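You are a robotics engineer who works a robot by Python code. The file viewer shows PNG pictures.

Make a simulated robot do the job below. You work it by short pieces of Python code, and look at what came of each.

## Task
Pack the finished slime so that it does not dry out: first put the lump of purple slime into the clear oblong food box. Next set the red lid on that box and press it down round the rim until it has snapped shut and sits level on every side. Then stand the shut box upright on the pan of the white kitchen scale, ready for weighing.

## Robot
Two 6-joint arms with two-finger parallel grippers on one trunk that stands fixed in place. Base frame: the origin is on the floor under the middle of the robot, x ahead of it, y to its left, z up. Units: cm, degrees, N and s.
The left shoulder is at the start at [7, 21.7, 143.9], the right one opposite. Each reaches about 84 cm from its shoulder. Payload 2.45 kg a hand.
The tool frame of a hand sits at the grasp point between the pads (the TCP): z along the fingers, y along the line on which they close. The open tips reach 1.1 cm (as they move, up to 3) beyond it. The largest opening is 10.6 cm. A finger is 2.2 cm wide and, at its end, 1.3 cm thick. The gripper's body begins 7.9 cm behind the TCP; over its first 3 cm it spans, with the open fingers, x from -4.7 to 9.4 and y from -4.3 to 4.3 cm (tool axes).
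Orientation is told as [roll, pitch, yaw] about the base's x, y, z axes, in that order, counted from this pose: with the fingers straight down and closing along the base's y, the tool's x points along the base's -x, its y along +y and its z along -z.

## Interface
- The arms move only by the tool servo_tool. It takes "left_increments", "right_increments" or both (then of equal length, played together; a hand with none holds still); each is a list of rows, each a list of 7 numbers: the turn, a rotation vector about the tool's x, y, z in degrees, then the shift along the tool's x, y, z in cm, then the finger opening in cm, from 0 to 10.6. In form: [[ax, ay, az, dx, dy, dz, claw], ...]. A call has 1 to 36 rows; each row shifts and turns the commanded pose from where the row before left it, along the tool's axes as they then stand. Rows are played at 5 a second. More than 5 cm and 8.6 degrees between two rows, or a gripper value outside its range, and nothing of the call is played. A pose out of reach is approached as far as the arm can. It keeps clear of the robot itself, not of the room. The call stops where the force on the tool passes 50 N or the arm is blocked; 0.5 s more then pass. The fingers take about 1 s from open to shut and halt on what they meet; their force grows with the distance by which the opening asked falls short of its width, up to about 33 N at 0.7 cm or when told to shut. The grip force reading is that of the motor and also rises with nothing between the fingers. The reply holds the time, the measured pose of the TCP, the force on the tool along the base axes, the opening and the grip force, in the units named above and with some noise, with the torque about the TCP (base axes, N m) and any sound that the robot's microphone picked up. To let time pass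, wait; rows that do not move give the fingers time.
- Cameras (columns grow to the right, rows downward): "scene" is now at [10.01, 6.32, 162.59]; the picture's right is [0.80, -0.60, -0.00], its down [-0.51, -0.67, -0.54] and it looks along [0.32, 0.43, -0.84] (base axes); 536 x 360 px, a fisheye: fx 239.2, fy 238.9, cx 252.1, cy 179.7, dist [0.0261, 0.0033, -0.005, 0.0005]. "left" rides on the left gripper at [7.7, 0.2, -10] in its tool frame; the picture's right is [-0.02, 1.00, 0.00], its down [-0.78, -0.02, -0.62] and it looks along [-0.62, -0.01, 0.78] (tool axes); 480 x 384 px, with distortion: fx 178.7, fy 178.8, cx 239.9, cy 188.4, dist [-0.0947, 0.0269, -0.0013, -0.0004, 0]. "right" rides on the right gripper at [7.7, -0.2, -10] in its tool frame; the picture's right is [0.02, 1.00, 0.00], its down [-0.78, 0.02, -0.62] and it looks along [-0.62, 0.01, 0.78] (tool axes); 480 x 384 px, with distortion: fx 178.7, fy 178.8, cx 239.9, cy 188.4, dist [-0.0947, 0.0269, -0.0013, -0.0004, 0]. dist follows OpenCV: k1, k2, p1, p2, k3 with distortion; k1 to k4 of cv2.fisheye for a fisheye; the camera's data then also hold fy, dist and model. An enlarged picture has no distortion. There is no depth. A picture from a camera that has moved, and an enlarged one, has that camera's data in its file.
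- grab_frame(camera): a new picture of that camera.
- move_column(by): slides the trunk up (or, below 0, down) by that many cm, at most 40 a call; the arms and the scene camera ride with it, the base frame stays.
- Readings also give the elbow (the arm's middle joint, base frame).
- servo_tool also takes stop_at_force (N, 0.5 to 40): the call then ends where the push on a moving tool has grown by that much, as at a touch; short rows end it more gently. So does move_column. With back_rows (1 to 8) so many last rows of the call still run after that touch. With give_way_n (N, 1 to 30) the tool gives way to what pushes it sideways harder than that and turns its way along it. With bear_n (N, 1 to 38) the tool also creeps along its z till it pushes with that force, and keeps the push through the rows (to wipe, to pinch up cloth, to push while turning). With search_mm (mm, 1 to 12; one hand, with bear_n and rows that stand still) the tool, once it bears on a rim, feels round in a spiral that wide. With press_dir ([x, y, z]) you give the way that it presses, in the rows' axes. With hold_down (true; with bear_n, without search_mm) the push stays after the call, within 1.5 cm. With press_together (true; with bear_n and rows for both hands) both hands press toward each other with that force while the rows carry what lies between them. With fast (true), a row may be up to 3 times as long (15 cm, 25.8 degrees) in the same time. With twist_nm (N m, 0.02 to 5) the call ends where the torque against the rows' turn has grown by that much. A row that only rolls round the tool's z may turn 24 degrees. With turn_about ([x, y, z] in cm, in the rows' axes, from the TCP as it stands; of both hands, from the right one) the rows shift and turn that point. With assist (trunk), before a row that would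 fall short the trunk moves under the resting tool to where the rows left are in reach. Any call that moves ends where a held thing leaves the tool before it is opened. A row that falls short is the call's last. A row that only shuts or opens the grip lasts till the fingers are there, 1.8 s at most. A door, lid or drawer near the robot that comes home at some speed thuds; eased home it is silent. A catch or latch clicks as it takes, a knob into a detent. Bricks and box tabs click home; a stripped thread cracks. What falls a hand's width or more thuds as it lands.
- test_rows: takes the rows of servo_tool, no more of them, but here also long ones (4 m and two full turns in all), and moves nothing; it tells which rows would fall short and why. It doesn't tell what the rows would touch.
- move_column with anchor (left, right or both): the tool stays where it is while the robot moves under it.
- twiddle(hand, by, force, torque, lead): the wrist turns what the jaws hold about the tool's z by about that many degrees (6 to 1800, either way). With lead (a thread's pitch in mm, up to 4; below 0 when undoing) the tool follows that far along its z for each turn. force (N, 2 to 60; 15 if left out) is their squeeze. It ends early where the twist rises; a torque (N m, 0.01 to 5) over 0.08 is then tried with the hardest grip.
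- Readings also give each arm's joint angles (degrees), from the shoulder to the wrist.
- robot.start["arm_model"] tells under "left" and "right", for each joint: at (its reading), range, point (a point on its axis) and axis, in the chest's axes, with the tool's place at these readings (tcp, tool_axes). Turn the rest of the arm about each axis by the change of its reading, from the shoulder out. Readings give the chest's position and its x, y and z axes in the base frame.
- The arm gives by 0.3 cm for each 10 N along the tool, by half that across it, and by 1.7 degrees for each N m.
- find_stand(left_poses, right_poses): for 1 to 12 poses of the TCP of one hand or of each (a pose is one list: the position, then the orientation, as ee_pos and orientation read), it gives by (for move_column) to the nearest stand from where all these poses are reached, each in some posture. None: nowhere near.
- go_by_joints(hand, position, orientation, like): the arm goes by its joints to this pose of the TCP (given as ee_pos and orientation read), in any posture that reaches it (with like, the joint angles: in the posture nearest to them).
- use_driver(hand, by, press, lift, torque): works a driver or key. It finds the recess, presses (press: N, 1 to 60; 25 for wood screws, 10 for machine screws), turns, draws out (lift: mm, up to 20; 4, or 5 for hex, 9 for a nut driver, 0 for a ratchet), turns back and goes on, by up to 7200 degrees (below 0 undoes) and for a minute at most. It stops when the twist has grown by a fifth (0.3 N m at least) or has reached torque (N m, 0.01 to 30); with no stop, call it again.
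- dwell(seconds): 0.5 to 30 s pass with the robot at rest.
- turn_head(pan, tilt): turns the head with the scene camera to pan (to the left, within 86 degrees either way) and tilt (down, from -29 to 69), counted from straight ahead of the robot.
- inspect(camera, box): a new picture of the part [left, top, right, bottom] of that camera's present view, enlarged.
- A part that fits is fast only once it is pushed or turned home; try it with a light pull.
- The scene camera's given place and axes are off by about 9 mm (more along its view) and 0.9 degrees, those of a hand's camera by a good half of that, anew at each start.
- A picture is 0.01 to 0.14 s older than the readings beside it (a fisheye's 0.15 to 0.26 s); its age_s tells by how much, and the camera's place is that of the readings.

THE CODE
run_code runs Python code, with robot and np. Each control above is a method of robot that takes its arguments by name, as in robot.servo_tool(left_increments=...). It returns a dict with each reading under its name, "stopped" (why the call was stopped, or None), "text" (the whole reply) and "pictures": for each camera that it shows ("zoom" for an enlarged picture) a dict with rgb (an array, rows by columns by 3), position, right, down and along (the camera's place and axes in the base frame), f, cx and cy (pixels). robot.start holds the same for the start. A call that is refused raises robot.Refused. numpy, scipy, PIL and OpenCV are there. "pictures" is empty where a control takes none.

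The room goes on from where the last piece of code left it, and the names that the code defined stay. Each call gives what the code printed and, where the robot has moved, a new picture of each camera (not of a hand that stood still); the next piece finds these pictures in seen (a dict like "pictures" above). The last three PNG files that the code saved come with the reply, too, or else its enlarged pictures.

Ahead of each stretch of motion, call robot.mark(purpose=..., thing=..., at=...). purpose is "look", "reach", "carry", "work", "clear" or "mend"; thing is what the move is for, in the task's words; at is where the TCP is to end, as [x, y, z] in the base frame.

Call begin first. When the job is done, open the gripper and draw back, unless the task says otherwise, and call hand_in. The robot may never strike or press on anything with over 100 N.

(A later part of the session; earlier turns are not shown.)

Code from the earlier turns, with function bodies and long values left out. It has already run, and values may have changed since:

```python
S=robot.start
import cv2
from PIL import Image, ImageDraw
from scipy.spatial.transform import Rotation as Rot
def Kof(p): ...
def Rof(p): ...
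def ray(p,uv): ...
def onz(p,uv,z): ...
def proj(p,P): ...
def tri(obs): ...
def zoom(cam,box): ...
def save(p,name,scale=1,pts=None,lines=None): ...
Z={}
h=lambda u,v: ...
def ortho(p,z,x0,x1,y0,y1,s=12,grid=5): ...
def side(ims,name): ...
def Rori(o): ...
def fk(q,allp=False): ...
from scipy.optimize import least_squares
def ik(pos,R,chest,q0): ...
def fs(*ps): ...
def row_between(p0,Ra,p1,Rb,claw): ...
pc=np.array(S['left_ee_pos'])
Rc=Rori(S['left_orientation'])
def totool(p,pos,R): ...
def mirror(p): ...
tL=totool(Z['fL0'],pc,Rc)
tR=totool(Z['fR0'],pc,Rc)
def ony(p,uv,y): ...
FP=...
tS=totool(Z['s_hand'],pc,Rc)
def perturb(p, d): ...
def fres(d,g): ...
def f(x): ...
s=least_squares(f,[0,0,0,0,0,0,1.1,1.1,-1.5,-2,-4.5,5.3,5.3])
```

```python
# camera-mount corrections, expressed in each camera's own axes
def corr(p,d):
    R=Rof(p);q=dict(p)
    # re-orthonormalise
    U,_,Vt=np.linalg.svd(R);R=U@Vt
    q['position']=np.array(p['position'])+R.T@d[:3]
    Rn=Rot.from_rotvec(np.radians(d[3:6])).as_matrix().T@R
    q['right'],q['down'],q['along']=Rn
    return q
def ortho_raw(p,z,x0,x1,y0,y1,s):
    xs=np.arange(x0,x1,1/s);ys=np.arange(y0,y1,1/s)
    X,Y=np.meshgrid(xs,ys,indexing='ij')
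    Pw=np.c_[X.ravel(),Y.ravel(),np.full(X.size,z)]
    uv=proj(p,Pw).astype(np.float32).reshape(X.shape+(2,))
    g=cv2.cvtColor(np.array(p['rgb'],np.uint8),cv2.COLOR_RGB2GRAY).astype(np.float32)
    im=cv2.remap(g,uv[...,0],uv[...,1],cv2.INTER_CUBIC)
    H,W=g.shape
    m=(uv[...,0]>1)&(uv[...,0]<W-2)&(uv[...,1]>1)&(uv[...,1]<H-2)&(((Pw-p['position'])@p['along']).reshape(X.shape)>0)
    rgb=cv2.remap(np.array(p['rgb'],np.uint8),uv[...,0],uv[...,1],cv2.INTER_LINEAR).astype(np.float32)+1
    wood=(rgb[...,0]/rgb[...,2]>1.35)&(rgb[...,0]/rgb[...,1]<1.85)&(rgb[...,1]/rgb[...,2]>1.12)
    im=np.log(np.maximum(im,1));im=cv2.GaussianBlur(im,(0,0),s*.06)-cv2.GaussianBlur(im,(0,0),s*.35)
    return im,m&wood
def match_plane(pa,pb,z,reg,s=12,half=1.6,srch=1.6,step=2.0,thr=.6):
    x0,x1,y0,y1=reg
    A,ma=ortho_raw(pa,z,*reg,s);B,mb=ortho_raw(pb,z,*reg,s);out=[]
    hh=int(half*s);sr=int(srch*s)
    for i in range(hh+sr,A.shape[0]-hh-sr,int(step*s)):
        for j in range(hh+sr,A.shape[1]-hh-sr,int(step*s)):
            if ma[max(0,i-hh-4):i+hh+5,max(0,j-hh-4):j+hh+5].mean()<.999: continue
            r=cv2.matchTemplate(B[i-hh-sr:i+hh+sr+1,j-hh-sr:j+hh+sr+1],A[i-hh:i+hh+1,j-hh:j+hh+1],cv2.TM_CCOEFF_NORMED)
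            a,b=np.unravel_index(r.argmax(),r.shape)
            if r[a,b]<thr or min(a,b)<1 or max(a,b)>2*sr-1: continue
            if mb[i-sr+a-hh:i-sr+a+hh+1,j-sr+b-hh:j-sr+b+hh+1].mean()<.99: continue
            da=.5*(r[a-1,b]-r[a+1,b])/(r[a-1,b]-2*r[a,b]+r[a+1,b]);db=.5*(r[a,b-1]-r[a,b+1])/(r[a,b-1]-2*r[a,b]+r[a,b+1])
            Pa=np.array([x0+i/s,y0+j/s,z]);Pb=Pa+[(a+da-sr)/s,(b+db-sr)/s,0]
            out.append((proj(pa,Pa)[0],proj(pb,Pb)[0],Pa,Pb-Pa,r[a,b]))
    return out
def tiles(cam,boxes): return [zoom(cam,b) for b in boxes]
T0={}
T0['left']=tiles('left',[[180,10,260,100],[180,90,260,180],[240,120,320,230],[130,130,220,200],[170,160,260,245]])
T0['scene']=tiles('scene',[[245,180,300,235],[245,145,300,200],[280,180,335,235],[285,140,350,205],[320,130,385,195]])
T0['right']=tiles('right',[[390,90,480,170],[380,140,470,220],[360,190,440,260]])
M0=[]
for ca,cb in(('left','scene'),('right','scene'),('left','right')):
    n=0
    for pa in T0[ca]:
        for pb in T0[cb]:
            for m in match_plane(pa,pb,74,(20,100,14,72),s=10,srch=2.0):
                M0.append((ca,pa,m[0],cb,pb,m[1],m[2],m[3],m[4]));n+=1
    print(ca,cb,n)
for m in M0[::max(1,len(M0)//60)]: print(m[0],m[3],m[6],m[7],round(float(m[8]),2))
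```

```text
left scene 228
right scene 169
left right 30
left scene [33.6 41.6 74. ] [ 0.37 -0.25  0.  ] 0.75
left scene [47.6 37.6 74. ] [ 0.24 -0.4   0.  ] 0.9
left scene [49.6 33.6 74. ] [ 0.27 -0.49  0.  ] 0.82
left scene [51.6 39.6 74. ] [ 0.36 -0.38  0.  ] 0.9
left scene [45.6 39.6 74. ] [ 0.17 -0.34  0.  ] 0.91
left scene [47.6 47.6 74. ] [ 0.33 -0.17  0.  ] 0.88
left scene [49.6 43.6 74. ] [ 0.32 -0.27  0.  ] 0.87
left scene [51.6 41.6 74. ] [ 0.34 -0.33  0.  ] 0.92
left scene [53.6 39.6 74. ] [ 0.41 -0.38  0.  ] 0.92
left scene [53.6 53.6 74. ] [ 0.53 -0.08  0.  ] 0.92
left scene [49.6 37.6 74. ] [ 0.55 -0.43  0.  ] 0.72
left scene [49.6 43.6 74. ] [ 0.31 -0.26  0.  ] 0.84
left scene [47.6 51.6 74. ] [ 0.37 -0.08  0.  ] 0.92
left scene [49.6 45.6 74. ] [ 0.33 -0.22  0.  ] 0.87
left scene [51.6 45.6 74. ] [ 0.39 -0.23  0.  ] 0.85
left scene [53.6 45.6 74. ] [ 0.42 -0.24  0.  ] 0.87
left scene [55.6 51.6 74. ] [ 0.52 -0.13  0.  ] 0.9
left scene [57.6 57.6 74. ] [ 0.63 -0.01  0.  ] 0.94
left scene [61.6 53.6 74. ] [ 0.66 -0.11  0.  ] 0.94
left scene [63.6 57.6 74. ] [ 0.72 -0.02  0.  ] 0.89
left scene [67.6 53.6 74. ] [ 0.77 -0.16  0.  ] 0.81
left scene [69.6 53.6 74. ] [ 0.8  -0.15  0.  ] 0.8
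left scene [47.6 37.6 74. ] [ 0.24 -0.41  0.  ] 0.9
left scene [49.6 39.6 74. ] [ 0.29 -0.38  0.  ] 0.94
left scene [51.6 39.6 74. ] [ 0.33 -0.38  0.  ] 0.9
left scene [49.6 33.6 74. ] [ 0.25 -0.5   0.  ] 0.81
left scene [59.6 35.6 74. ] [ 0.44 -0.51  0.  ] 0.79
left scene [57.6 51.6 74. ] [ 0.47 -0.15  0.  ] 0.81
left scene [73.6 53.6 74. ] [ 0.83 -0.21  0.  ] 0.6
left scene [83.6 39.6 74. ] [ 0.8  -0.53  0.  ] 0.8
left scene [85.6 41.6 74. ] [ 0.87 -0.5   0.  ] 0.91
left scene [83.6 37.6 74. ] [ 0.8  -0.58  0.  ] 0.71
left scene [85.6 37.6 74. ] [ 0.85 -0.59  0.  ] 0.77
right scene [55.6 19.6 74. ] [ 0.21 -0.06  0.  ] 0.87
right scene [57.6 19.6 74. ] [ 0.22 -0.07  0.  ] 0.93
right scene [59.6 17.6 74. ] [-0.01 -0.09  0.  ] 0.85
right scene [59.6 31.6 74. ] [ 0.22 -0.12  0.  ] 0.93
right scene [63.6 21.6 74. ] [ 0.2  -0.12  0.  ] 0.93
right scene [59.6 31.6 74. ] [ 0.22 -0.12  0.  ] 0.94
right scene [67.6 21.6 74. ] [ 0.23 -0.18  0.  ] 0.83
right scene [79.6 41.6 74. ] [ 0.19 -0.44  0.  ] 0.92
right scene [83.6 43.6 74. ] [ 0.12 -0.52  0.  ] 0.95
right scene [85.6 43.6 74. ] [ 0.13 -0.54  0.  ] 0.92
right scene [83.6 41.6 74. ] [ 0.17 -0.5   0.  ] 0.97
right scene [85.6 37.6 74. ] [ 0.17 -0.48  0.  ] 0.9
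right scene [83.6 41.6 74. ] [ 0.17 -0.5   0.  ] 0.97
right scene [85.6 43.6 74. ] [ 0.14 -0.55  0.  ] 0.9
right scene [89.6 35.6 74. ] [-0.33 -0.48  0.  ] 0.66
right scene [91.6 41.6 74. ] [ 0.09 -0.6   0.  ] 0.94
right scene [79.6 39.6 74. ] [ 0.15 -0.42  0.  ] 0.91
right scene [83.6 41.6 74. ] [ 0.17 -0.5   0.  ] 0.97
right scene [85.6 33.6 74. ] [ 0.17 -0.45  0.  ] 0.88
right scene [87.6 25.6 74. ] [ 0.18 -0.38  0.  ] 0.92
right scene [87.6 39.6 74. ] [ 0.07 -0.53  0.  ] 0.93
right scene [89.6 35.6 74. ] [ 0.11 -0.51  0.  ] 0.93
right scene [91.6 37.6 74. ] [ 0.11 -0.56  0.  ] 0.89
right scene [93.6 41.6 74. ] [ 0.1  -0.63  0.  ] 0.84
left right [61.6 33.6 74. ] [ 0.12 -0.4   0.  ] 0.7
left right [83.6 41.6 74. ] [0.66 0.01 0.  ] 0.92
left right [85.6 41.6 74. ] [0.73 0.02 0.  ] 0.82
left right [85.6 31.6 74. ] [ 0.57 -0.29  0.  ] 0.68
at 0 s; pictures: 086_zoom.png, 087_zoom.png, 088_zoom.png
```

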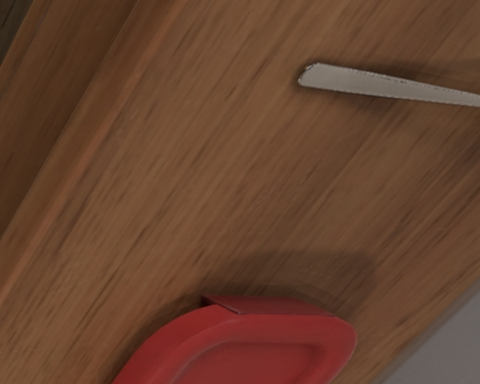

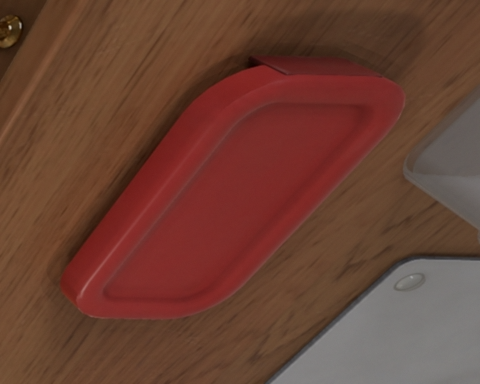

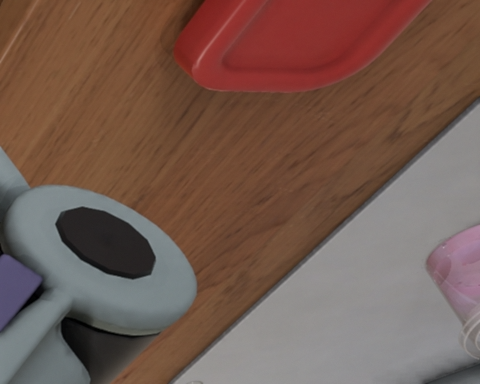

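```python
def camray(p,uv): return Rof(p)@ray(p,uv)[0]
VIEWS={}  # id -> (cam, position, R)
def addview(vid,cam,p):
    U,_,Vt=np.linalg.svd(Rof(p));VIEWS[vid]=(cam,np.array(p['position'],float),U@Vt)
for c in('left','scene','right'): addview(c+'0',c,T0[c][0])
PM=[(m[0]+'0',camray(m[1],m[2]),m[3]+'0',camray(m[4],m[5])) for m in M0 if m[8]>.8]
TP=[] # free points: list of (vid,ray)
def addpt(*obs): TP.append([(v,camray(p,uv)) for v,p,uv in obs])
for n,a,b in [('disp1',(584,776),(224,361)),('disp2',(635,832),(150,368)),('disp3',(793,715),(169,569)),('disp4',(744,663),(236,563)),('spot',(408,669),(422,271)),('H',(290,399),(742,353)),('r',(387,338),(713,487))]:
    addpt(('scene0',Z['s_scale'],h(*a)),('left0',Z['l_scale'],h(*b)))
for a,b in [((414,539),(476,361)),((449,521),(475,398)),((441,492),(504,410)),((550,526),(449,469)),((435,590),(429,348))]:
    addpt(('scene0',Z['s_plate'],h(*a)),('left0',Z['l_plate'],h(*b)))
addpt(('scene0',Z['s_box'],h(502,314)),('left0',Z['l_box'],h(772,606)),('right0',Z['r_lid'],h(819,564)))
addpt(('scene0',Z['s_box'],h(534,729)),('left0',Z['l_box'],h(264,351)),('right0',Z['r_lid'],h(765,154)))
addpt(('scene0',Z['s_box'],h(624,818)),('right0',Z['r_lid'],h(577,149)))
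# finger tips seen by the scene camera: known world points
KP=[('scene0',camray(Z['s_hand'],h(429,617)),pc+Rc@[1.04,5.3,1.1]),('scene0',camray(Z['s_hand'],h(516,570)),pc+Rc@[-1.04,5.3,1.1])]
CAMS=['left','scene','right']
def solveBA(verbose=True,zprior=None):
    vids=list(VIEWS);vi={v:i for i,v in enumerate(vids)}
    ia=np.array([vi[m[0]] for m in PM]);ib=np.array([vi[m[2]] for m in PM]);ra=np.array([m[1] for m in PM]);rb=np.array([m[3] for m in PM])
    def poses(x):
        Ps=[];Rs=[]
        for i,v in enumerate(vids):
            c,p,R=VIEWS[v];d=x[6*CAMS.index(c):][:6]+x[26+6*i:][:6]
            Ps.append(p+R.T@d[:3]);Rs.append(Rot.from_rotvec(np.radians(d[3:])).as_matrix().T@R)
        return np.array(Ps),np.array(Rs)
    def pts(x):
        Ps,Rs=poses(x);out=[];res=[]
        for ob in TP:
            A=np.zeros((3,3));b=np.zeros(3);L=[]
            for v,r in ob:
                w=Rs[vi[v]].T@r;M=np.eye(3)-np.outer(w,w);A+=M;b+=M@Ps[vi[v]];L.append((M,Ps[vi[v]]))
            X=np.linalg.solve(A,b);out.append(X)
            for M,o in L:res+=list(M@(X-o)/.04)
        return np.array(out),res
    def f(x):
        Ps,Rs=poses(x);z=x[18]
        wa=np.einsum('nji,nj->ni',Rs[ia],ra);wb=np.einsum('nji,nj->ni',Rs[ib],rb)
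        A=Ps[ia]+wa*((z-Ps[ia][:,2])/wa[:,2])[:,None];B=Ps[ib]+wb*((z-Ps[ib][:,2])/wb[:,2])[:,None]
        e=(A-B)[:,:2]/.06; e=e/np.sqrt(np.sqrt(1+(e**2).sum(1,keepdims=True)))
        r=[e.ravel(),pts(x)[1]]
        for v,rr,X in KP:
            w=Rs[vi[v]].T@rr;r.append(np.cross(w,X-Ps[vi[v]])/.1)
        a=corr(tL,x[:6]);b=corr(tR,x[:6]);w,z0,z1,z2,z3,hy,hy2=x[19:26]
        for i,(n,ua,ub) in enumerate(FP):
            xx=w*(1 if i%2==0 else -1);zz=[z0,z1,z2,z3][i//2];y=hy if i<4 else hy2
            r+=[(proj(a,[xx,-y,zz])[0]-h(*ua))/2.5,(proj(b,[xx,y,zz])[0]-h(*ub))/2.5]
        r+=[[(w-1.08)/.04,(z0-1.1)/.1,(hy-5.3)/.06,(hy2-5.3)/.15]]
        r+=[x[:3]/.35,x[3:6]/.35,x[6:9]/[.5,.5,.8],x[9:12]/.55,x[12:15]/.35,x[15:18]/.35]
        r+=[(x[26:].reshape(-1,6)/[.05,.05,.05,.1,.1,.1]).ravel()]
        if zprior: r+=[[(z-zprior[0])/zprior[1]]]
        return np.concatenate([np.ravel(k) for k in r])
    x0=np.r_[np.zeros(18),74,1.05,1.1,-1.5,-2.2,-4.6,5.3,5.3,np.zeros(6*len(vids))]
    s=least_squares(f,x0);x=s.x
    sd=np.sqrt(np.diag(np.linalg.inv(s.jac.T@s.jac)))
    global CORR,VC,ZT
    CORR={c:x[6*i:6*i+6] for i,c in enumerate(CAMS)};VC={v:CORR[VIEWS[v][0]]+x[26+6*i:][:6] for i,v in enumerate(vids)};ZT=x[18]
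    if verbose:
        print('table z',ZT,'+-',sd[18],'rms',np.sqrt(np.mean(s.fun**2)))
        for i,c in enumerate(CAMS):print(c,CORR[c],sd[6*i:6*i+6])
        print('finger',x[19:26]);print('view',x[26:].reshape(-1,6))
    return pts(x)[0]
print(solveBA())
for dz in(-25,-27,-28,-30):
  print(dz,[ (ps[0],ps[2],)+tuple(np.round(ik(np.array(ps[:3]),Rori(ps[3:]),np.array([0.4,0.25,143.5+dz]),[0,25,0,100,25,-100,-80])[0][[3,5]]).tolist()) for ps in([36.7,28.6,77,0,0,-90],[36.7,28.6,82,0,0,-90],[36.7,28.6,86,0,0,-90],[42,32,86,0,0,-90],[50,36,88,0,0,-90],[62,43,77,0,0,-90],[63,43,77,0,0,-90])])
```

```text
table z 73.62289807931772 +- 0.21738952821602286 rms 0.40458511331753927
left [-0.62 -0.21 -0.37  0.24 -0.13  0.33] [0.04 0.06 0.11 0.11 0.16 0.1 ]
scene [-0.39  0.42  0.87 -0.23  0.09 -0.12] [0.18 0.18 0.32 0.14 0.15 0.16]
right [ 0.09 -0.08 -0.11  0.43 -0.32 -0.27] [0.31 0.17 0.16 0.11 0.13 0.14]
finger [ 1.05  1.07 -1.6  -2.23 -4.72  5.33  5.39]
view [[ 0.02 -0.   -0.02 -0.01  0.02 -0.04]
 [-0.    0.    0.   -0.01  0.   -0.  ]
 [ 0.   -0.   -0.    0.03 -0.03 -0.02]]
[[32.   47.48 75.63]
 [32.13 45.12 75.6 ]
 [38.05 45.43 75.7 ]
 [37.97 47.8  75.52]
 [29.89 53.51 75.71]
 [32.17 63.62 76.09]
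 [35.88 63.82 76.03]
 [34.3  29.27 76.18]
 [35.26 29.02 76.49]
 [35.63 29.78 76.41]
 [37.32 27.35 76.39]
 [33.9  27.88 76.08]
 [77.73 46.55 74.06]
 [62.69 30.51 75.76]
 [62.58 25.57 75.91]]
-25 [(36.7, 77, 120.0, -108.0), (36.7, 82, 125.0, -114.0), (36.7, 86, 129.0, -115.0), (42, 86, 117.0, -115.0), (50, 88, 97.0, -115.0), (62, 77, 17.0, -79.0), (63, 77, 11.0, -76.0)]
-27 [(36.7, 77, 122.0, -110.0), (36.7, 82, 127.0, -115.0), (36.7, 86, 131.0, -115.0), (42, 86, 118.0, -115.0), (50, 88, 100.0, -115.0), (62, 77, 28.0, -86.0), (63, 77, 11.0, -78.0)]
-28 [(36.7, 77, 123.0, -112.0), (36.7, 82, 128.0, -115.0), (36.7, 86, 131.0, -115.0), (42, 86, 119.0, -115.0), (50, 88, 101.0, -115.0), (62, 77, 31.0, -89.0), (63, 77, 17.0, -82.0)]
-30 [(36.7, 77, 125.0, -114.0), (36.7, 82, 130.0, -115.0), (36.7, 86, 133.0, -115.0), (42, 86, 121.0, -115.0), (50, 88, 103.0, -115.0), (62, 77, 36.0, -93.0), (63, 77, 27.0, -89.0)]
at 0 s; pictures: none, as the robot has not moved
```

```python
C=lambda p,v: corr(p,VC[v])
def rr(cx,cy,L,W,r,yaw,z,n=8):
    P=[]
    for k,(sx,sy) in enumerate([(1,1),(-1,1),(-1,-1),(1,-1)]):
        for a in np.linspace(k*90,k*90+90,n):
            P.append([sx*(L/2-r)+r*np.cos(np.radians(a)),sy*(W/2-r)+r*np.sin(np.radians(a))])
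    P=np.array(P+P[:1]);c,s_=np.cos(np.radians(yaw)),np.sin(np.radians(yaw))
    return np.c_[P@np.array([[c,s_],[-s_,c]])+[cx,cy],np.full(len(P),z)]
def sd_rr(P,cx,cy,L,W,r,yaw):
    c,s_=np.cos(np.radians(yaw)),np.sin(np.radians(yaw))
    q=np.abs((P[:,:2]-[cx,cy])@np.array([[c,-s_],[s_,c]]))-[L/2-r,W/2-r]
    return np.linalg.norm(np.maximum(q,0),axis=1)+np.minimum(q.max(1),0)-r
def H(pts,s): return (np.array(pts,float)+.5)/s-.5
rimL=H([(314,330),(325,460),(345,640),(364,780),(390,828),(440,856),(520,864),(650,865),(740,860),(800,828),(817,770),(824,560),(830,350),(815,297),(775,255),(700,229),(560,227),(440,229),(380,240),(335,275)],2.5)
rimS=H([(199,535),(215,492),(260,457),(400,374),(560,280),(620,262),(680,278),(750,337),(815,403),(832,455),(815,495),(205,565)],2)
obsrim=[(C(Z['l_box2'],'left0'),rimL),(C(Z['s_box2'],'scene0'),rimS)]
s=least_squares(lambda x:np.concatenate([sd_rr(onz(p,uv,x[6]),*x[:6]) for p,uv in obsrim]),[63,43,15,9,2,0,79]);BOX=s.x;print('box rim',BOX,s.fun)
pl=C(Z['l_box2'],'left0');ps_=C(Z['s_box2'],'scene0')
print('floor inner',onz(pl,H([(438,300),(462,560),(600,614),(754,560),(756,300),(600,95)],2.5),ZT+.2))
print('rim inner',onz(pl,H([(341,340),(385,760),(600,842)],2.5),BOX[6]))
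# slime ellipsoid
def mask_purple(p):
    a=np.array(p['rgb'],float);return ((a[...,2]-a[...,1])>22)&(a[...,2]>110)
def contour(m,n=60):
    cs,_=cv2.findContours(m.astype(np.uint8),cv2.RETR_EXTERNAL,cv2.CHAIN_APPROX_NONE);c=max(cs,key=cv2.contourArea)[:,0,:].astype(float)
    return c[::max(1,len(c)//n)]
def fit_ell(obs,x0):
    def f(x):
        R=Rot.from_euler('z',x[6],degrees=True).as_matrix();r=[]
        for p,uv in obs:
            o=(R.T@(p['position']-x[:3]))/x[3:6];v=(ray(p,uv)@R)/x[3:6];v/=np.linalg.norm(v,axis=1,keepdims=True)
            r.append((np.linalg.norm(np.cross(v,o),axis=1)-1)*3)
        return np.concatenate(r)
    s=least_squares(f,x0);return s.x,np.sqrt(np.mean(s.fun**2))
obsS=[(C(Z['l_plate'],'left0'),contour(mask_purple(Z['l_plate']))),(C(Z['s_plate'],'scene0'),contour(mask_purple(Z['s_plate'])))]
print('slime',fit_ell(obsS,[36.5,28.5,75.3,3.4,3,1.2,0]))
side([ortho(C(Z['l_plate'],'left0'),75.3,26,47,18,39,30,2),ortho(C(Z['s_plate'],'scene0'),75.3,26,47,18,39,30,2)],'a.png')
side([ortho(C(Z['l_box'],'left0'),76,60,82,21,36,30,2),ortho(C(Z['s_lid2'],'scene0'),76,60,82,21,36,30,2),ortho(C(Z['r_lid'],'right0'),76,60,82,21,36,30,2)],'b.png')
save(ps_,'c.png',2,lines=[rr(*BOX)])
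```

```text
box rim [62.98 42.47 16.39  9.    2.57 -2.32 79.52] [-0.09 -0.02  0.05  0.04  0.08  0.08  0.01  0.    0.05  0.11  0.04  0.03  0.01  0.01  0.05  0.06  0.05 -0.02  0.01 -0.05 -0.07 -0.12 -0.05 -0.02
 -0.   -0.   -0.06 -0.03 -0.1  -0.08  0.03 -0.01]
floor inner [[60.7  39.45 73.82]
 [67.88 39.18 73.82]
 [69.61 42.06 73.82]
 [68.06 45.51 73.82]
 [60.88 45.78 73.82]
 [55.91 43.02 73.82]]
rim inner [[57.06 38.77 79.52]
 [67.84 38.21 79.52]
 [70.46 42.31 79.52]]
slime (array([36.52, 28.53, 75.27,  3.44,  2.99,  0.93, 10.92]), np.float64(0.04149020482134607))
at 0 s; pictures: a.png, b.png, c.png
```

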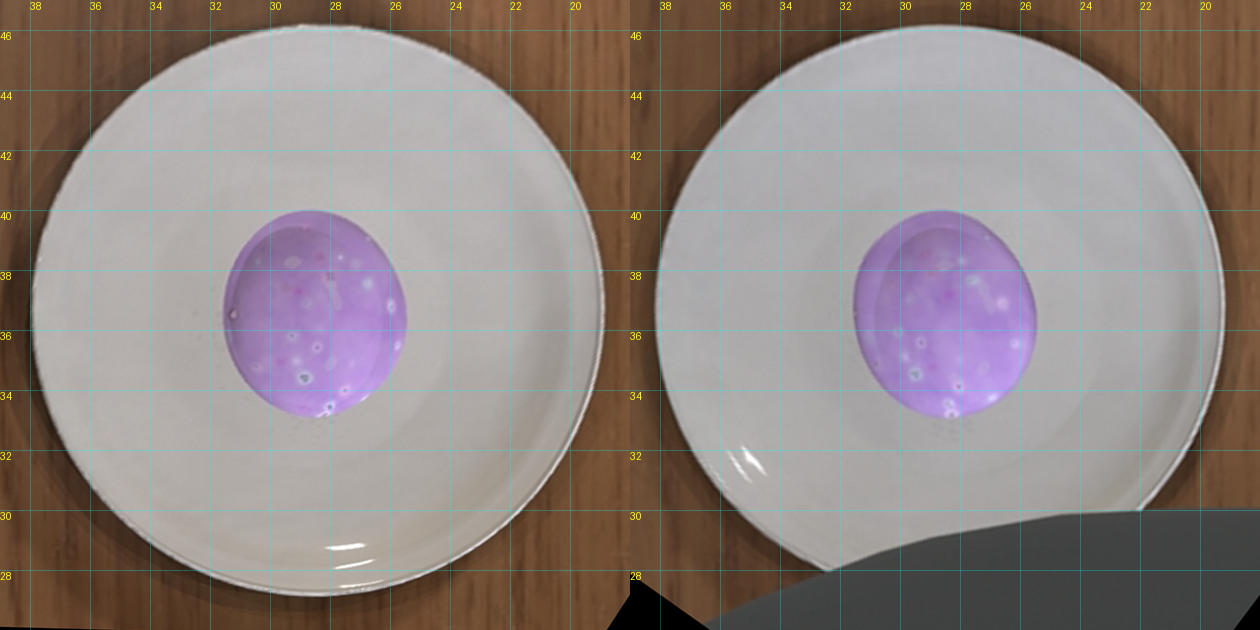

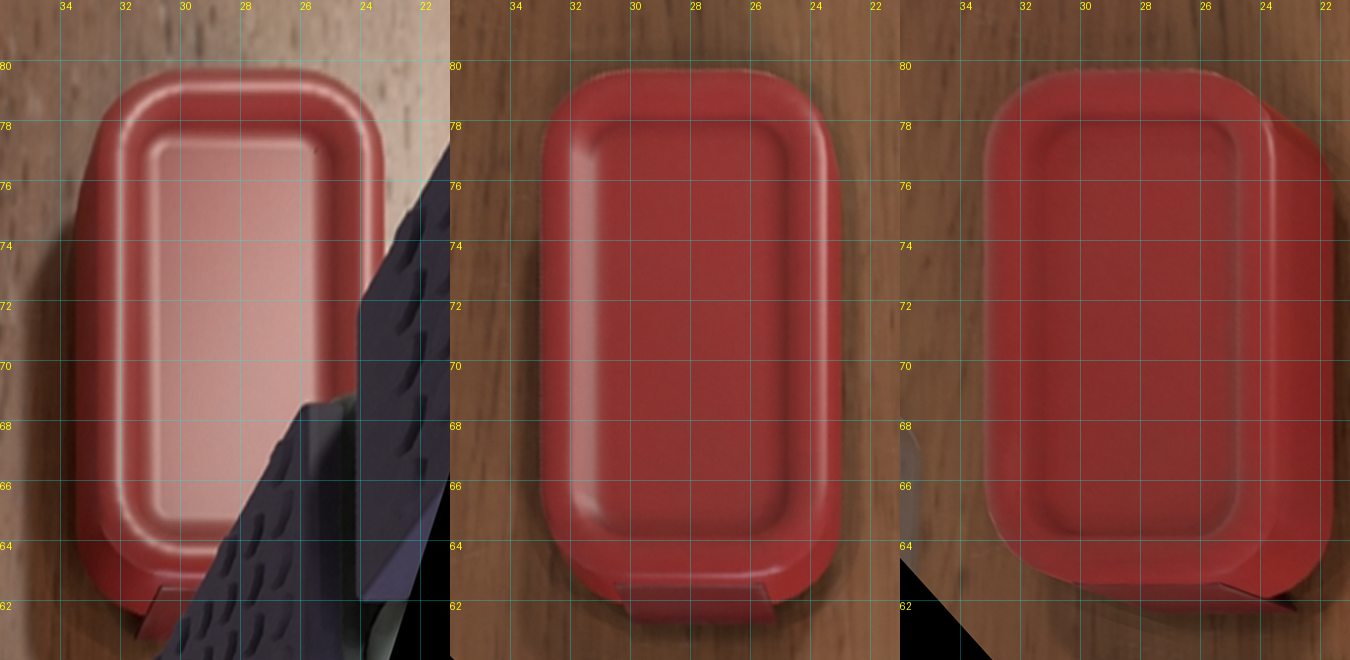

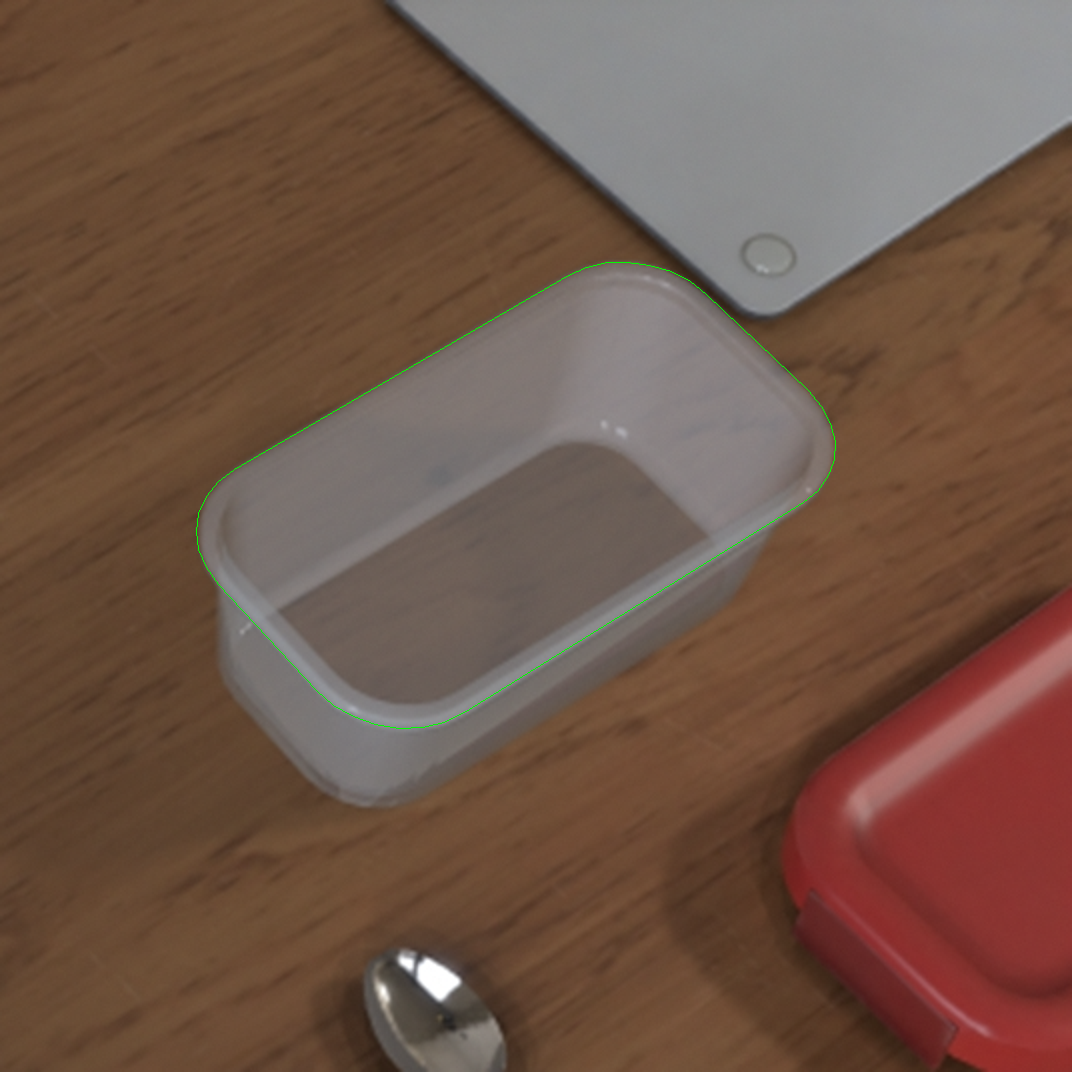

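```python
from scipy.spatial.transform import Slerp
from scipy.interpolate import PchipInterpolator
ST=dict(S)
def upd(r):
    global ST
    ST=r;return r
def pose(r=None):
    r=r or ST;return np.array(r['left_ee_pos'],float),Rori(r['left_orientation'])
def show(r):
    print('t',r['t'],'pos',r['left_ee_pos'],'ori',r['left_orientation'],'F',r['left_force'],'M',r['left_moment'],'w',r['left_width'],'gf',r['left_finger_force'],'stop',r['stopped'],'q',r['left_joint angles'])
    extra=[l for l in r['text'].split('\n') if not l.startswith(('left_','right_','t:','trunk','chest','head'))]
    if extra:print('  ',extra)
def plan(wps,vmax=3.5,wmax=7.,start=None,claw0=None,nmin=2,ease=True):
    # wps: list of (pos,R,claw); smooth path through them
    p0,Ra=start or pose();c0=claw0 if claw0 is not None else wps[0][2]
    Ps=[p0]+[np.array(w[0],float) for w in wps];Rs=[Ra]+[w[1] for w in wps];Cs=[c0]+[w[2] for w in wps]
    d=[max(np.linalg.norm(Ps[i+1]-Ps[i])/vmax,np.degrees(Rot.from_matrix(Rs[i].T@Rs[i+1]).magnitude())/wmax,1e-3) for i in range(len(wps))]
    t=np.r_[0,np.cumsum(d)];n=max(nmin,int(np.ceil(t[-1]+(1.5 if ease else 0))))
    w=np.ones(n)
    if ease and n>=5: w[0]=w[-1]=.45;w[1]=w[-2]=.8
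    u=np.r_[0,np.cumsum(w)]/w.sum()*t[-1];u[-1]=t[-1]
    pp=PchipInterpolator(t,np.array(Ps))(u);RR=Slerp(t,Rot.from_matrix(Rs))(np.clip(u,0,t[-1])).as_matrix();cc=np.interp(u,t,Cs)
    return [[float(x) for x in row_between(pp[i],RR[i],pp[i+1],RR[i+1],np.clip(cc[i+1],0,10.6))] for i in range(n)]
def run(rows,**k):
    r=upd(robot.servo_tool(left_increments=rows,**k));show(r);return r
def column(by,**k):
    r=upd(robot.move_column(by=by,**k));show(r);return r
Rg=Rori([0,0,-82])
rows=plan([([36.52,28.53,104.5],Rg,8.8)],claw0=10.6)
t=robot.test_rows(left_increments=rows)['text'];print(len(rows),t)
if 'every row' in t:
    robot.mark(purpose='reach',thing='lump of purple slime',at=[36.5,28.5,76.7])
    run(rows)
    V1=dict(st=ST,left=tiles('left',[[120,30,240,130],[240,30,360,130],[300,100,400,180],[380,100,480,200]]))
    column(-20)
```

```text
14 every row is in reach
t 4.3 pos [36.19, 28.54, 104.72] ori [0.1, -0.2, -81.9] F [-0.3, 0.0, -1.0] M [0.01, -0.02, -0.01] w 8.81 gf 0.1 stop None q [-9.3, 28.7, 0.0, 123.8, 30.6, -110.0, -65.3]
   ["left joints allow a turn about the tool's z of: [100.0, -230.0]"]
t 7.3 pos [36.19, 28.43, 84.74] ori [0.1, -0.2, -81.9] F [-0.6, -0.3, -0.8] M [0.0, 0.03, 0.01] w 8.81 gf 0.0 stop None q [-9.4, 28.7, 0.0, 123.8, 30.5, -110.0, -65.3]
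at 7 s; pictures: scene, right, left, 092_zoom.png, 093_zoom.png, 094_zoom.png
```

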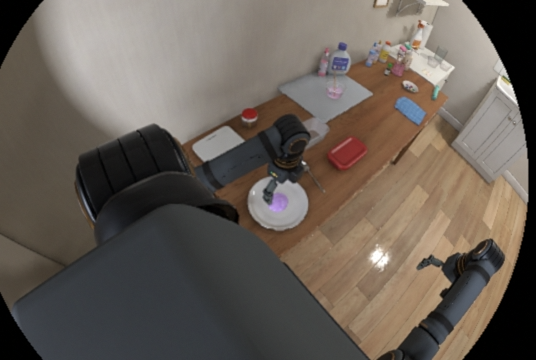

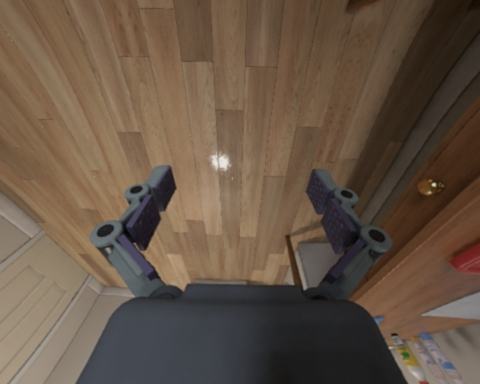

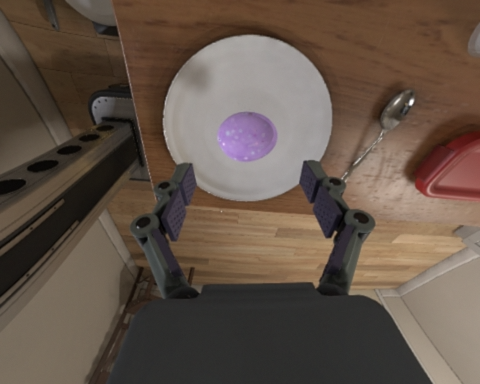

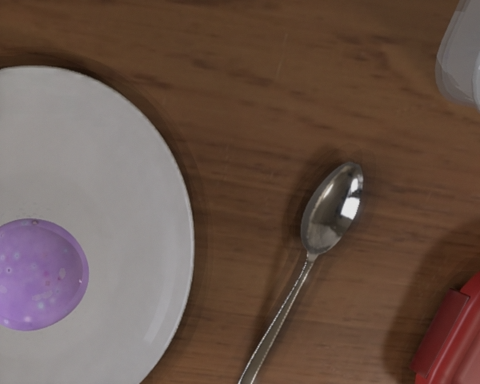

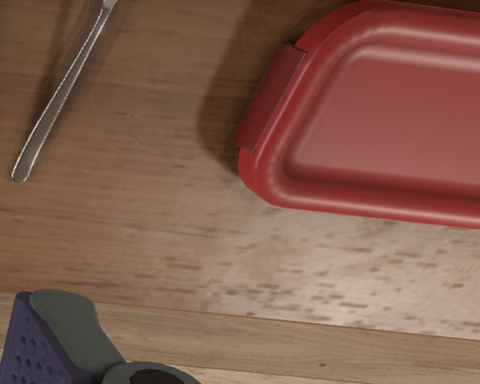

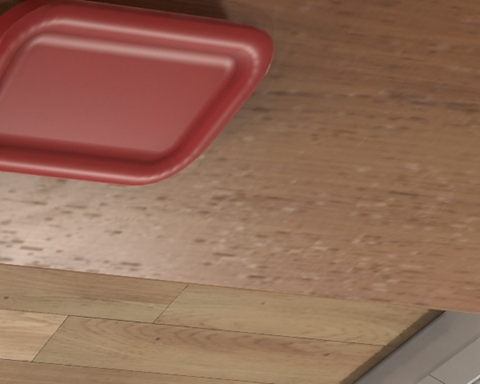

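```python
V2=dict(st=ST,left=tiles('left',[[110,0,220,90],[290,0,400,90],[320,60,430,160],[310,130,430,220],[130,150,250,230]]),scene=tiles('scene',[[240,170,320,240],[295,130,375,205],[235,95,310,150]]))
V2['sl']=zoom('left',[205,100,290,172]);V2['f']=zoom('left',[165,150,335,215]);V2['fL']=zoom('left',[150,150,220,210]);V2['fR']=zoom('left',[285,150,355,210])
addview('left1','left',V1['left'][0]);addview('left2','left',V2['left'][0]);addview('scene2','scene',V2['scene'][0])
def addmatches(va,la,vb,lb,reg=(22,95,15,72),thr=.8,srch=1.0):
    n=0
    for pa in la:
        for pb in lb:
            a=corr(pa,CORR[VIEWS[va][0]]);b=corr(pb,CORR[VIEWS[vb][0]])
            for m in match_plane(a,b,ZT,reg,s=10,srch=srch,half=1.3,thr=thr):
                PM.append((va,camray(pa,m[0]),vb,camray(pb,m[1])));n+=1
    print(va,vb,n)
addmatches('left1',V1['left'],'left0',T0['left']);addmatches('left1',V1['left'],'scene0',T0['scene'])
addmatches('left2',V2['left'],'left0',T0['left']);addmatches('left2',V2['left'],'left1',V1['left']);addmatches('left2',V2['left'],'scene0',T0['scene'])
addmatches('scene2',V2['scene'],'scene0',T0['scene']);addmatches('scene2',V2['scene'],'left0',T0['left'])
_=solveBA()
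obsS=[(C(Z['l_plate'],'left0'),contour(mask_purple(Z['l_plate']))),(C(Z['s_plate'],'scene0'),contour(mask_purple(Z['s_plate']))),(C(V2['sl'],'left2'),contour(mask_purple(V2['sl'])))]
print('slime',fit_ell(obsS,[36.5,28.5,75.3,3.4,3,1.2,0]))
save(V2['sl'],'a.png',2);side([Image.fromarray(V2['fL']['rgb']),Image.fromarray(V2['fR']['rgb'])],'b.png');save(V2['scene'][0],'c.png',2)
```

```text
left1 left0 41
left1 scene0 78
left2 left0 22
left2 left1 13
left2 scene0 17
scene2 scene0 120
scene2 left0 62
table z 73.67341928277692 +- 0.12462383043939018 rms 0.3888896172437369
left [-0.6  -0.19 -0.41  0.3  -0.22  0.31] [0.03 0.05 0.08 0.08 0.1  0.08]
scene [-0.32  0.35  0.83 -0.32  0.04 -0.04] [0.12 0.1  0.16 0.09 0.1  0.11]
right [ 0.08 -0.13 -0.14  0.47 -0.32 -0.25] [0.17 0.13 0.12 0.11 0.12 0.13]
finger [ 1.05  1.08 -1.6  -2.24 -4.74  5.34  5.41]
view [[ 0.01 -0.01 -0.01 -0.03  0.01  0.01]
 [-0.04  0.    0.01  0.02  0.02 -0.02]
 [ 0.   -0.   -0.    0.04 -0.03 -0.02]
 [ 0.01  0.   -0.01  0.04 -0.04  0.  ]
 [-0.02 -0.01 -0.   -0.    0.02 -0.09]
 [ 0.04  0.   -0.01 -0.03 -0.02  0.02]]
slime (array([36.46, 28.49, 75.31,  3.43,  2.99,  0.98, 10.17]), np.float64(0.03995623793939522))
at 7 s; pictures: a.png, b.png, c.png
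```

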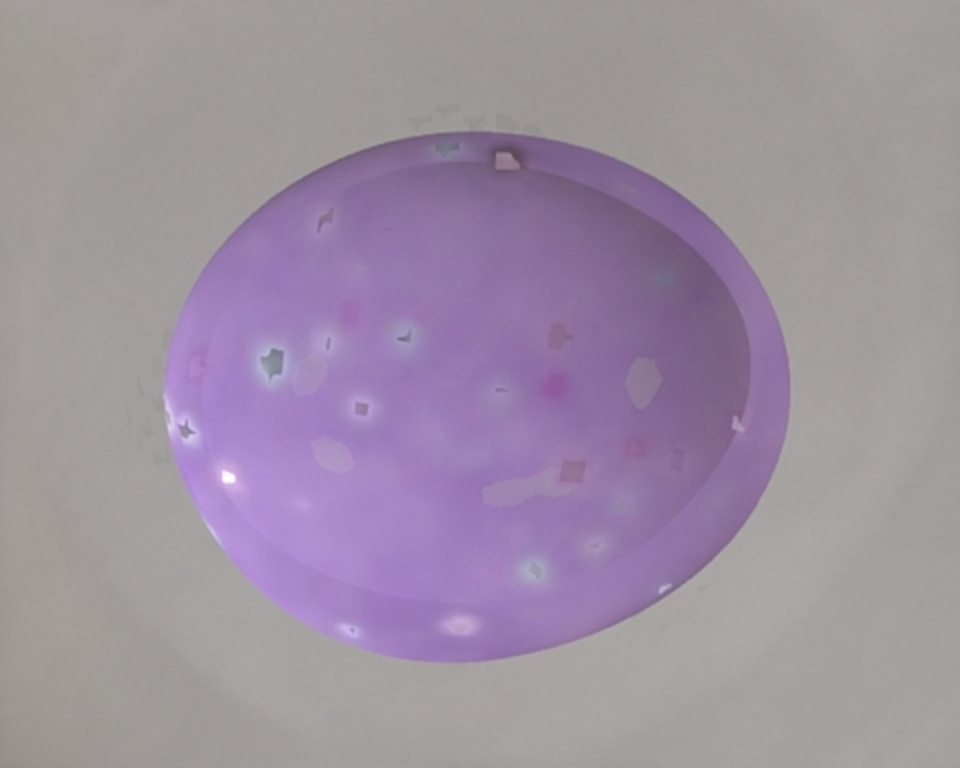

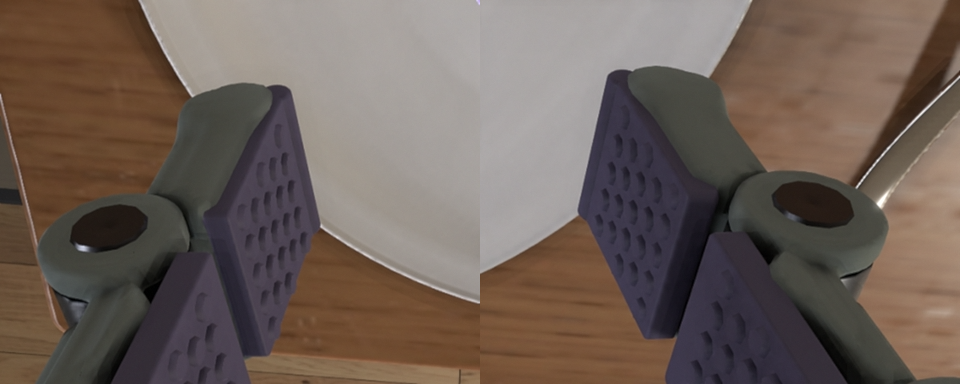

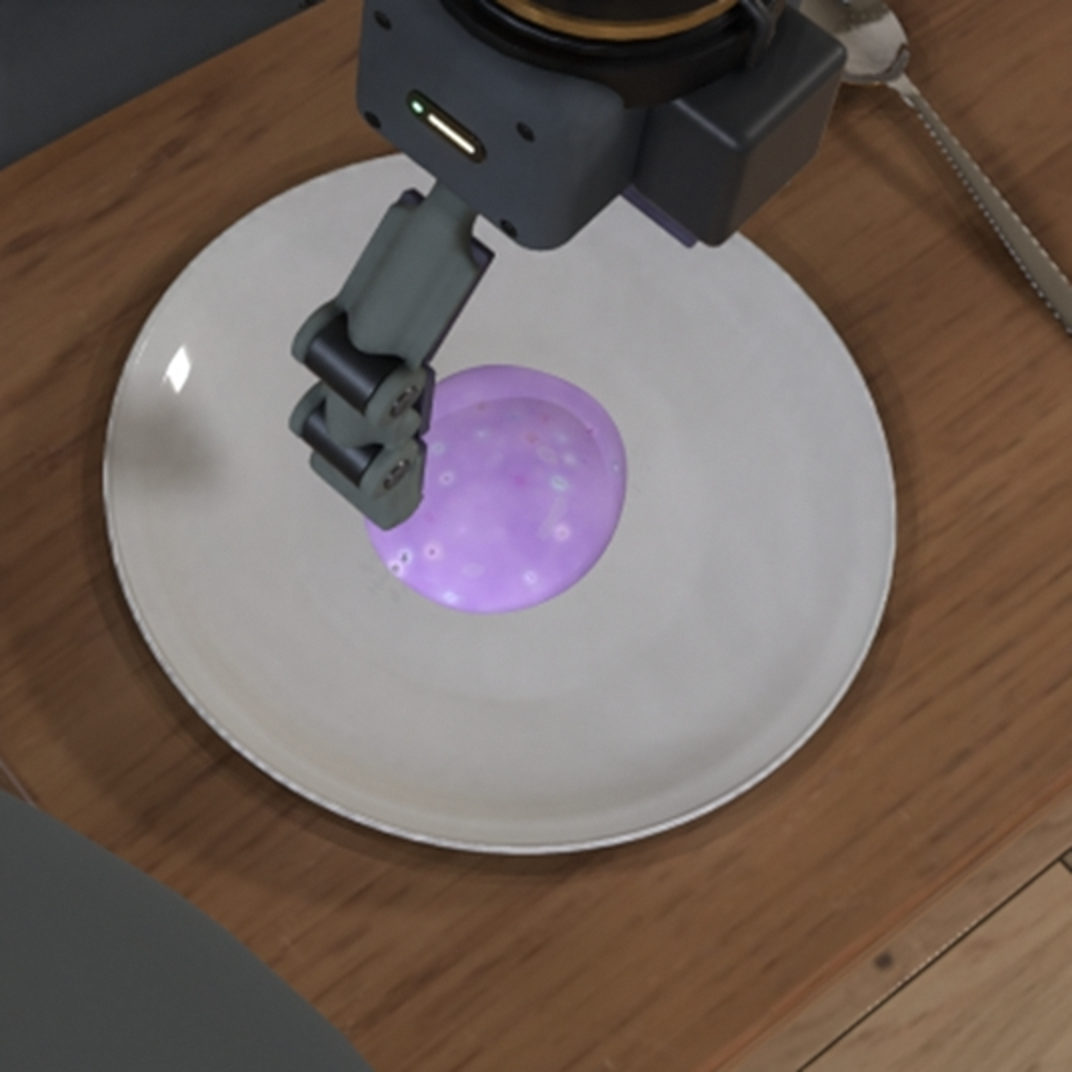

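```python
p_,R_=pose()
a=totool(C(V2['fL'],'left2'),p_,R_);b=totool(C(V2['fR'],'left2'),p_,R_)
for n,ua,ub in [('tip+x',(289,88),(609-480,73)),('tip-x',(320,227),(579-480,213)),('base+x',(221,217),(692-480,192)),('base-x',(266,355),(646-480,336))]:
    print(n,ony(a,ua,-4.44),ony(b,ub,4.44))
def onx(p,uv,x):
    v=ray(p,uv)[0];o=p['position'];return o+v*(x-o[0])/v[0]
print('j1',onx(a,(108,228),1.3),onx(b,(813-480,204),1.3),'out',onx(a,(38,262),1.2),onx(b,(888-480,228),1.2))
a0=corr(tL,CORR['left']);b0=corr(tR,CORR['left'])
for n,ua,ub in [('j1',(468,260),(455,226)),('j2',(252,576),(724,534)),('j2 out',(129,630),(858,596)),('j1 out',(379,295),(550,260))]:
    print(n,onx(a0,h(*ua),1.3),onx(b0,h(*ub),1.3))
# slime specks
for ua,ub,uc in [((476,361),(414,539),(273,362)),((475,398),(449,521),(362,409)),((504,410),(441,492),(405,336)),((449,469),(550,526),(535,570)),((570,432),None,(507,160))]:
    o=[(C(Z['l_plate'],'left0'),h(*ua)),(C(V2['sl'],'left2'),h(*uc))]
    if ub:o.append((C(Z['s_plate'],'scene0'),h(*ub)))
    print(tri(o))
print('shadow on plate',tri([(C(V2['sl'],'left2'),h(447,110)),(C(Z['l_plate'],'left0'),h(595,405))]))
```

```text
tip+x [ 0.96 -4.44  2.45] [1.28 4.44 1.89]
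tip-x [-1.31 -4.44  2.45] [-0.87  4.44  1.85]
base+x [ 1.23 -4.44 -0.71] [ 1.5   4.44 -0.97]
base-x [-0.92 -4.44 -0.58] [-0.59  4.44 -0.9 ]
j1 [ 1.3  -5.55 -0.96] [ 1.3   5.74 -0.96] out [ 1.2  -6.15 -1.38] [ 1.2   6.4  -1.27]
j1 [ 1.3  -6.37 -2.11] [ 1.3   6.35 -2.11]
j2 [ 1.3  -6.43 -5.23] [ 1.3   6.42 -5.22]
j2 out [ 1.3  -6.98 -5.61] [ 1.3   6.9  -5.69]
j1 out [ 1.3  -6.92 -2.52] [ 1.3   6.87 -2.56]
(array([34.24, 29.23, 76.18]), [0.02, 0.0, 0.02])
(array([35.2 , 28.97, 76.51]), [0.01, 0.01, 0.0])
(array([35.57, 29.75, 76.42]), [0.01, 0.01, 0.0])
(array([37.27, 27.31, 76.41]), [0.01, 0.03, 0.01])
(array([36.41, 31.33, 75.6 ]), [0.0, 0.0])
shadow on plate (array([36.06, 31.  , 72.26]), [0.16, 0.16])
at 7 s; pictures: none, as the robot has not moved
```

```python
run(plan([([36.46,28.49,77.35],Rg,8.4)],claw0=8.8,vmax=2.0))
z3=zoom('left',[170,130,330,230]);save(z3,'a.png',2)
```

```text
t 9.7 pos [36.48, 28.5, 77.28] ori [-0.1, 0.0, -81.9] F [0.3, 0.6, 0.3] M [-0.01, 0.0, -0.04] w 8.45 gf 0.0 stop None q [-11.7, 20.3, 0.0, 113.4, 20.2, -100.2, -73.9]
   ["left joints allow a turn about the tool's z of: [90.0, -240.0]"]
at 10 s; pictures: scene, left, a.png
```

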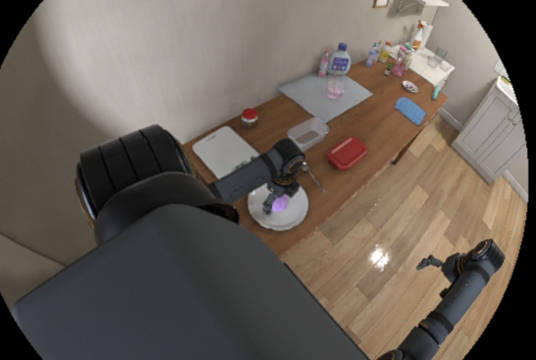

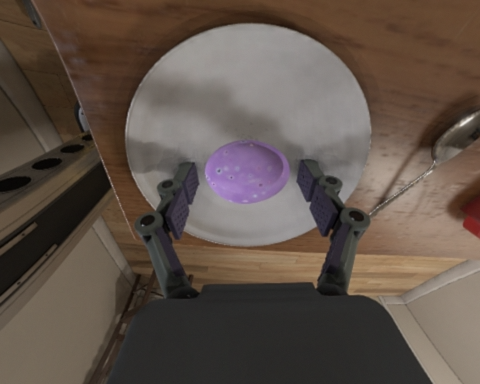

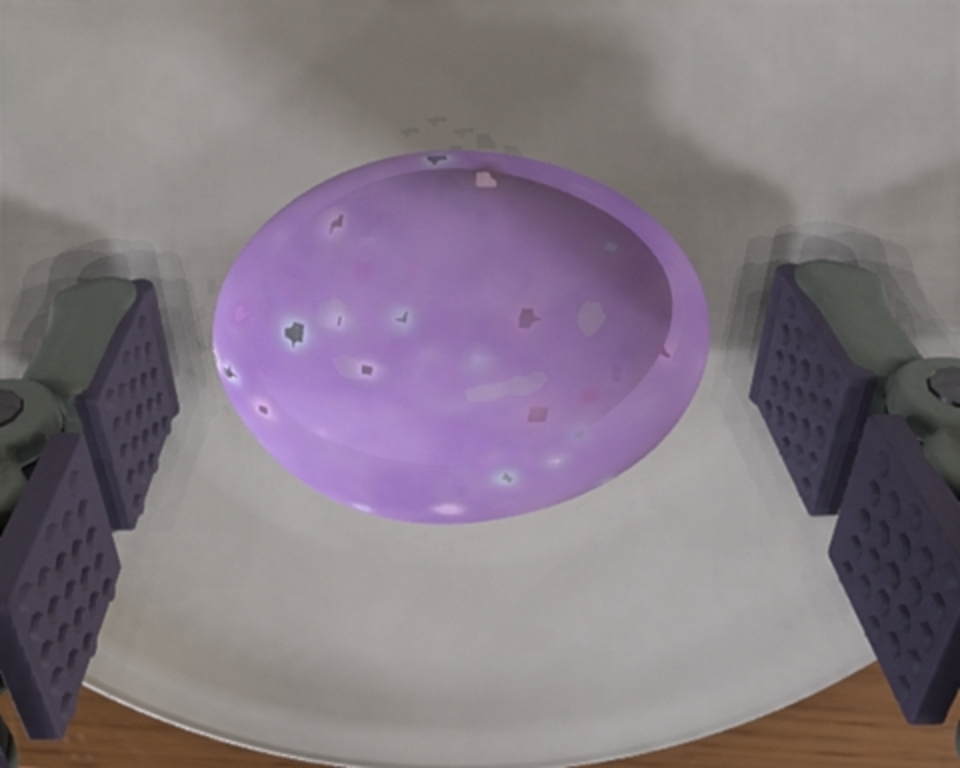

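```python
V3=dict(st=ST,z=z3)
run([[0,0,0,0,0,0,6.4]])
z4=zoom('left',[170,130,330,230]);save(z4,'a.png',2)
```

```text
t 11.3 pos [36.43, 28.45, 77.2] ori [0.1, 0.2, -82.0] F [0.6, 0.9, -0.8] M [-0.01, -0.02, 0.0] w 6.4 gf 0.1 stop None q [-11.7, 19.9, 0.0, 113.5, 19.6, -100.4, -74.1]
   ["left joints allow a turn about the tool's z of: [90.0, -240.0]"]
at 11 s; pictures: scene, left, a.png
```

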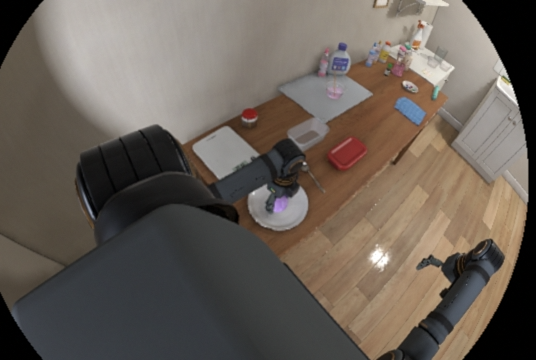

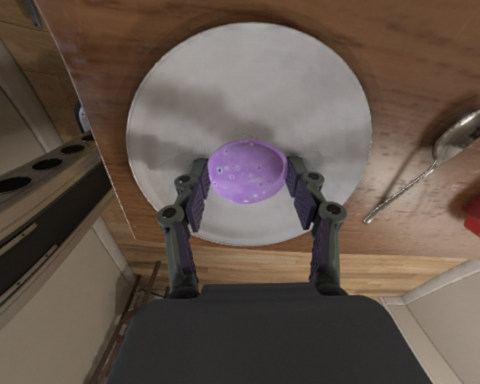

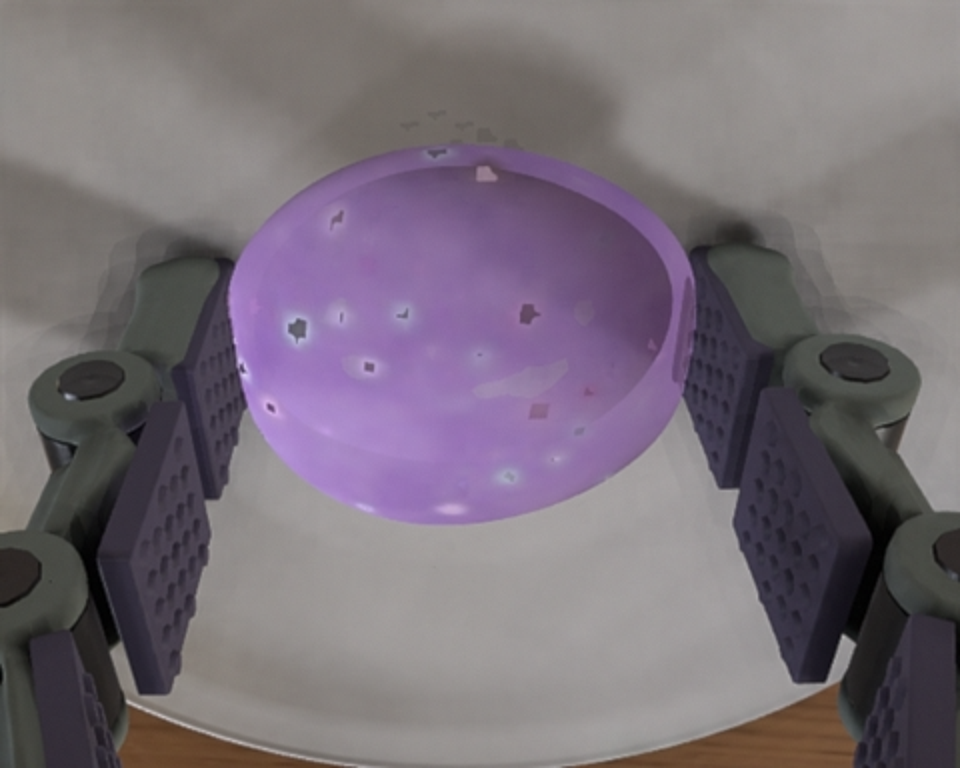

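```python
run([[0,0,0,0,0,0,5.2]])
z4=zoom('left',[170,130,330,230]);save(z4,'a.png',2)
```

```text
t 12.1 pos [36.36, 28.51, 77.4] ori [0.1, 0.1, -82.0] F [-2.3, -0.6, 7.7] M [-0.05, 0.0, 0.02] w 5.12 gf 1.1 stop None q [-11.7, 20.2, 0.0, 113.6, 20.1, -100.5, -73.9]
   ["left joints allow a turn about the tool's z of: [90.0, -240.0]"]
at 12 s; pictures: scene, left, a.png
```

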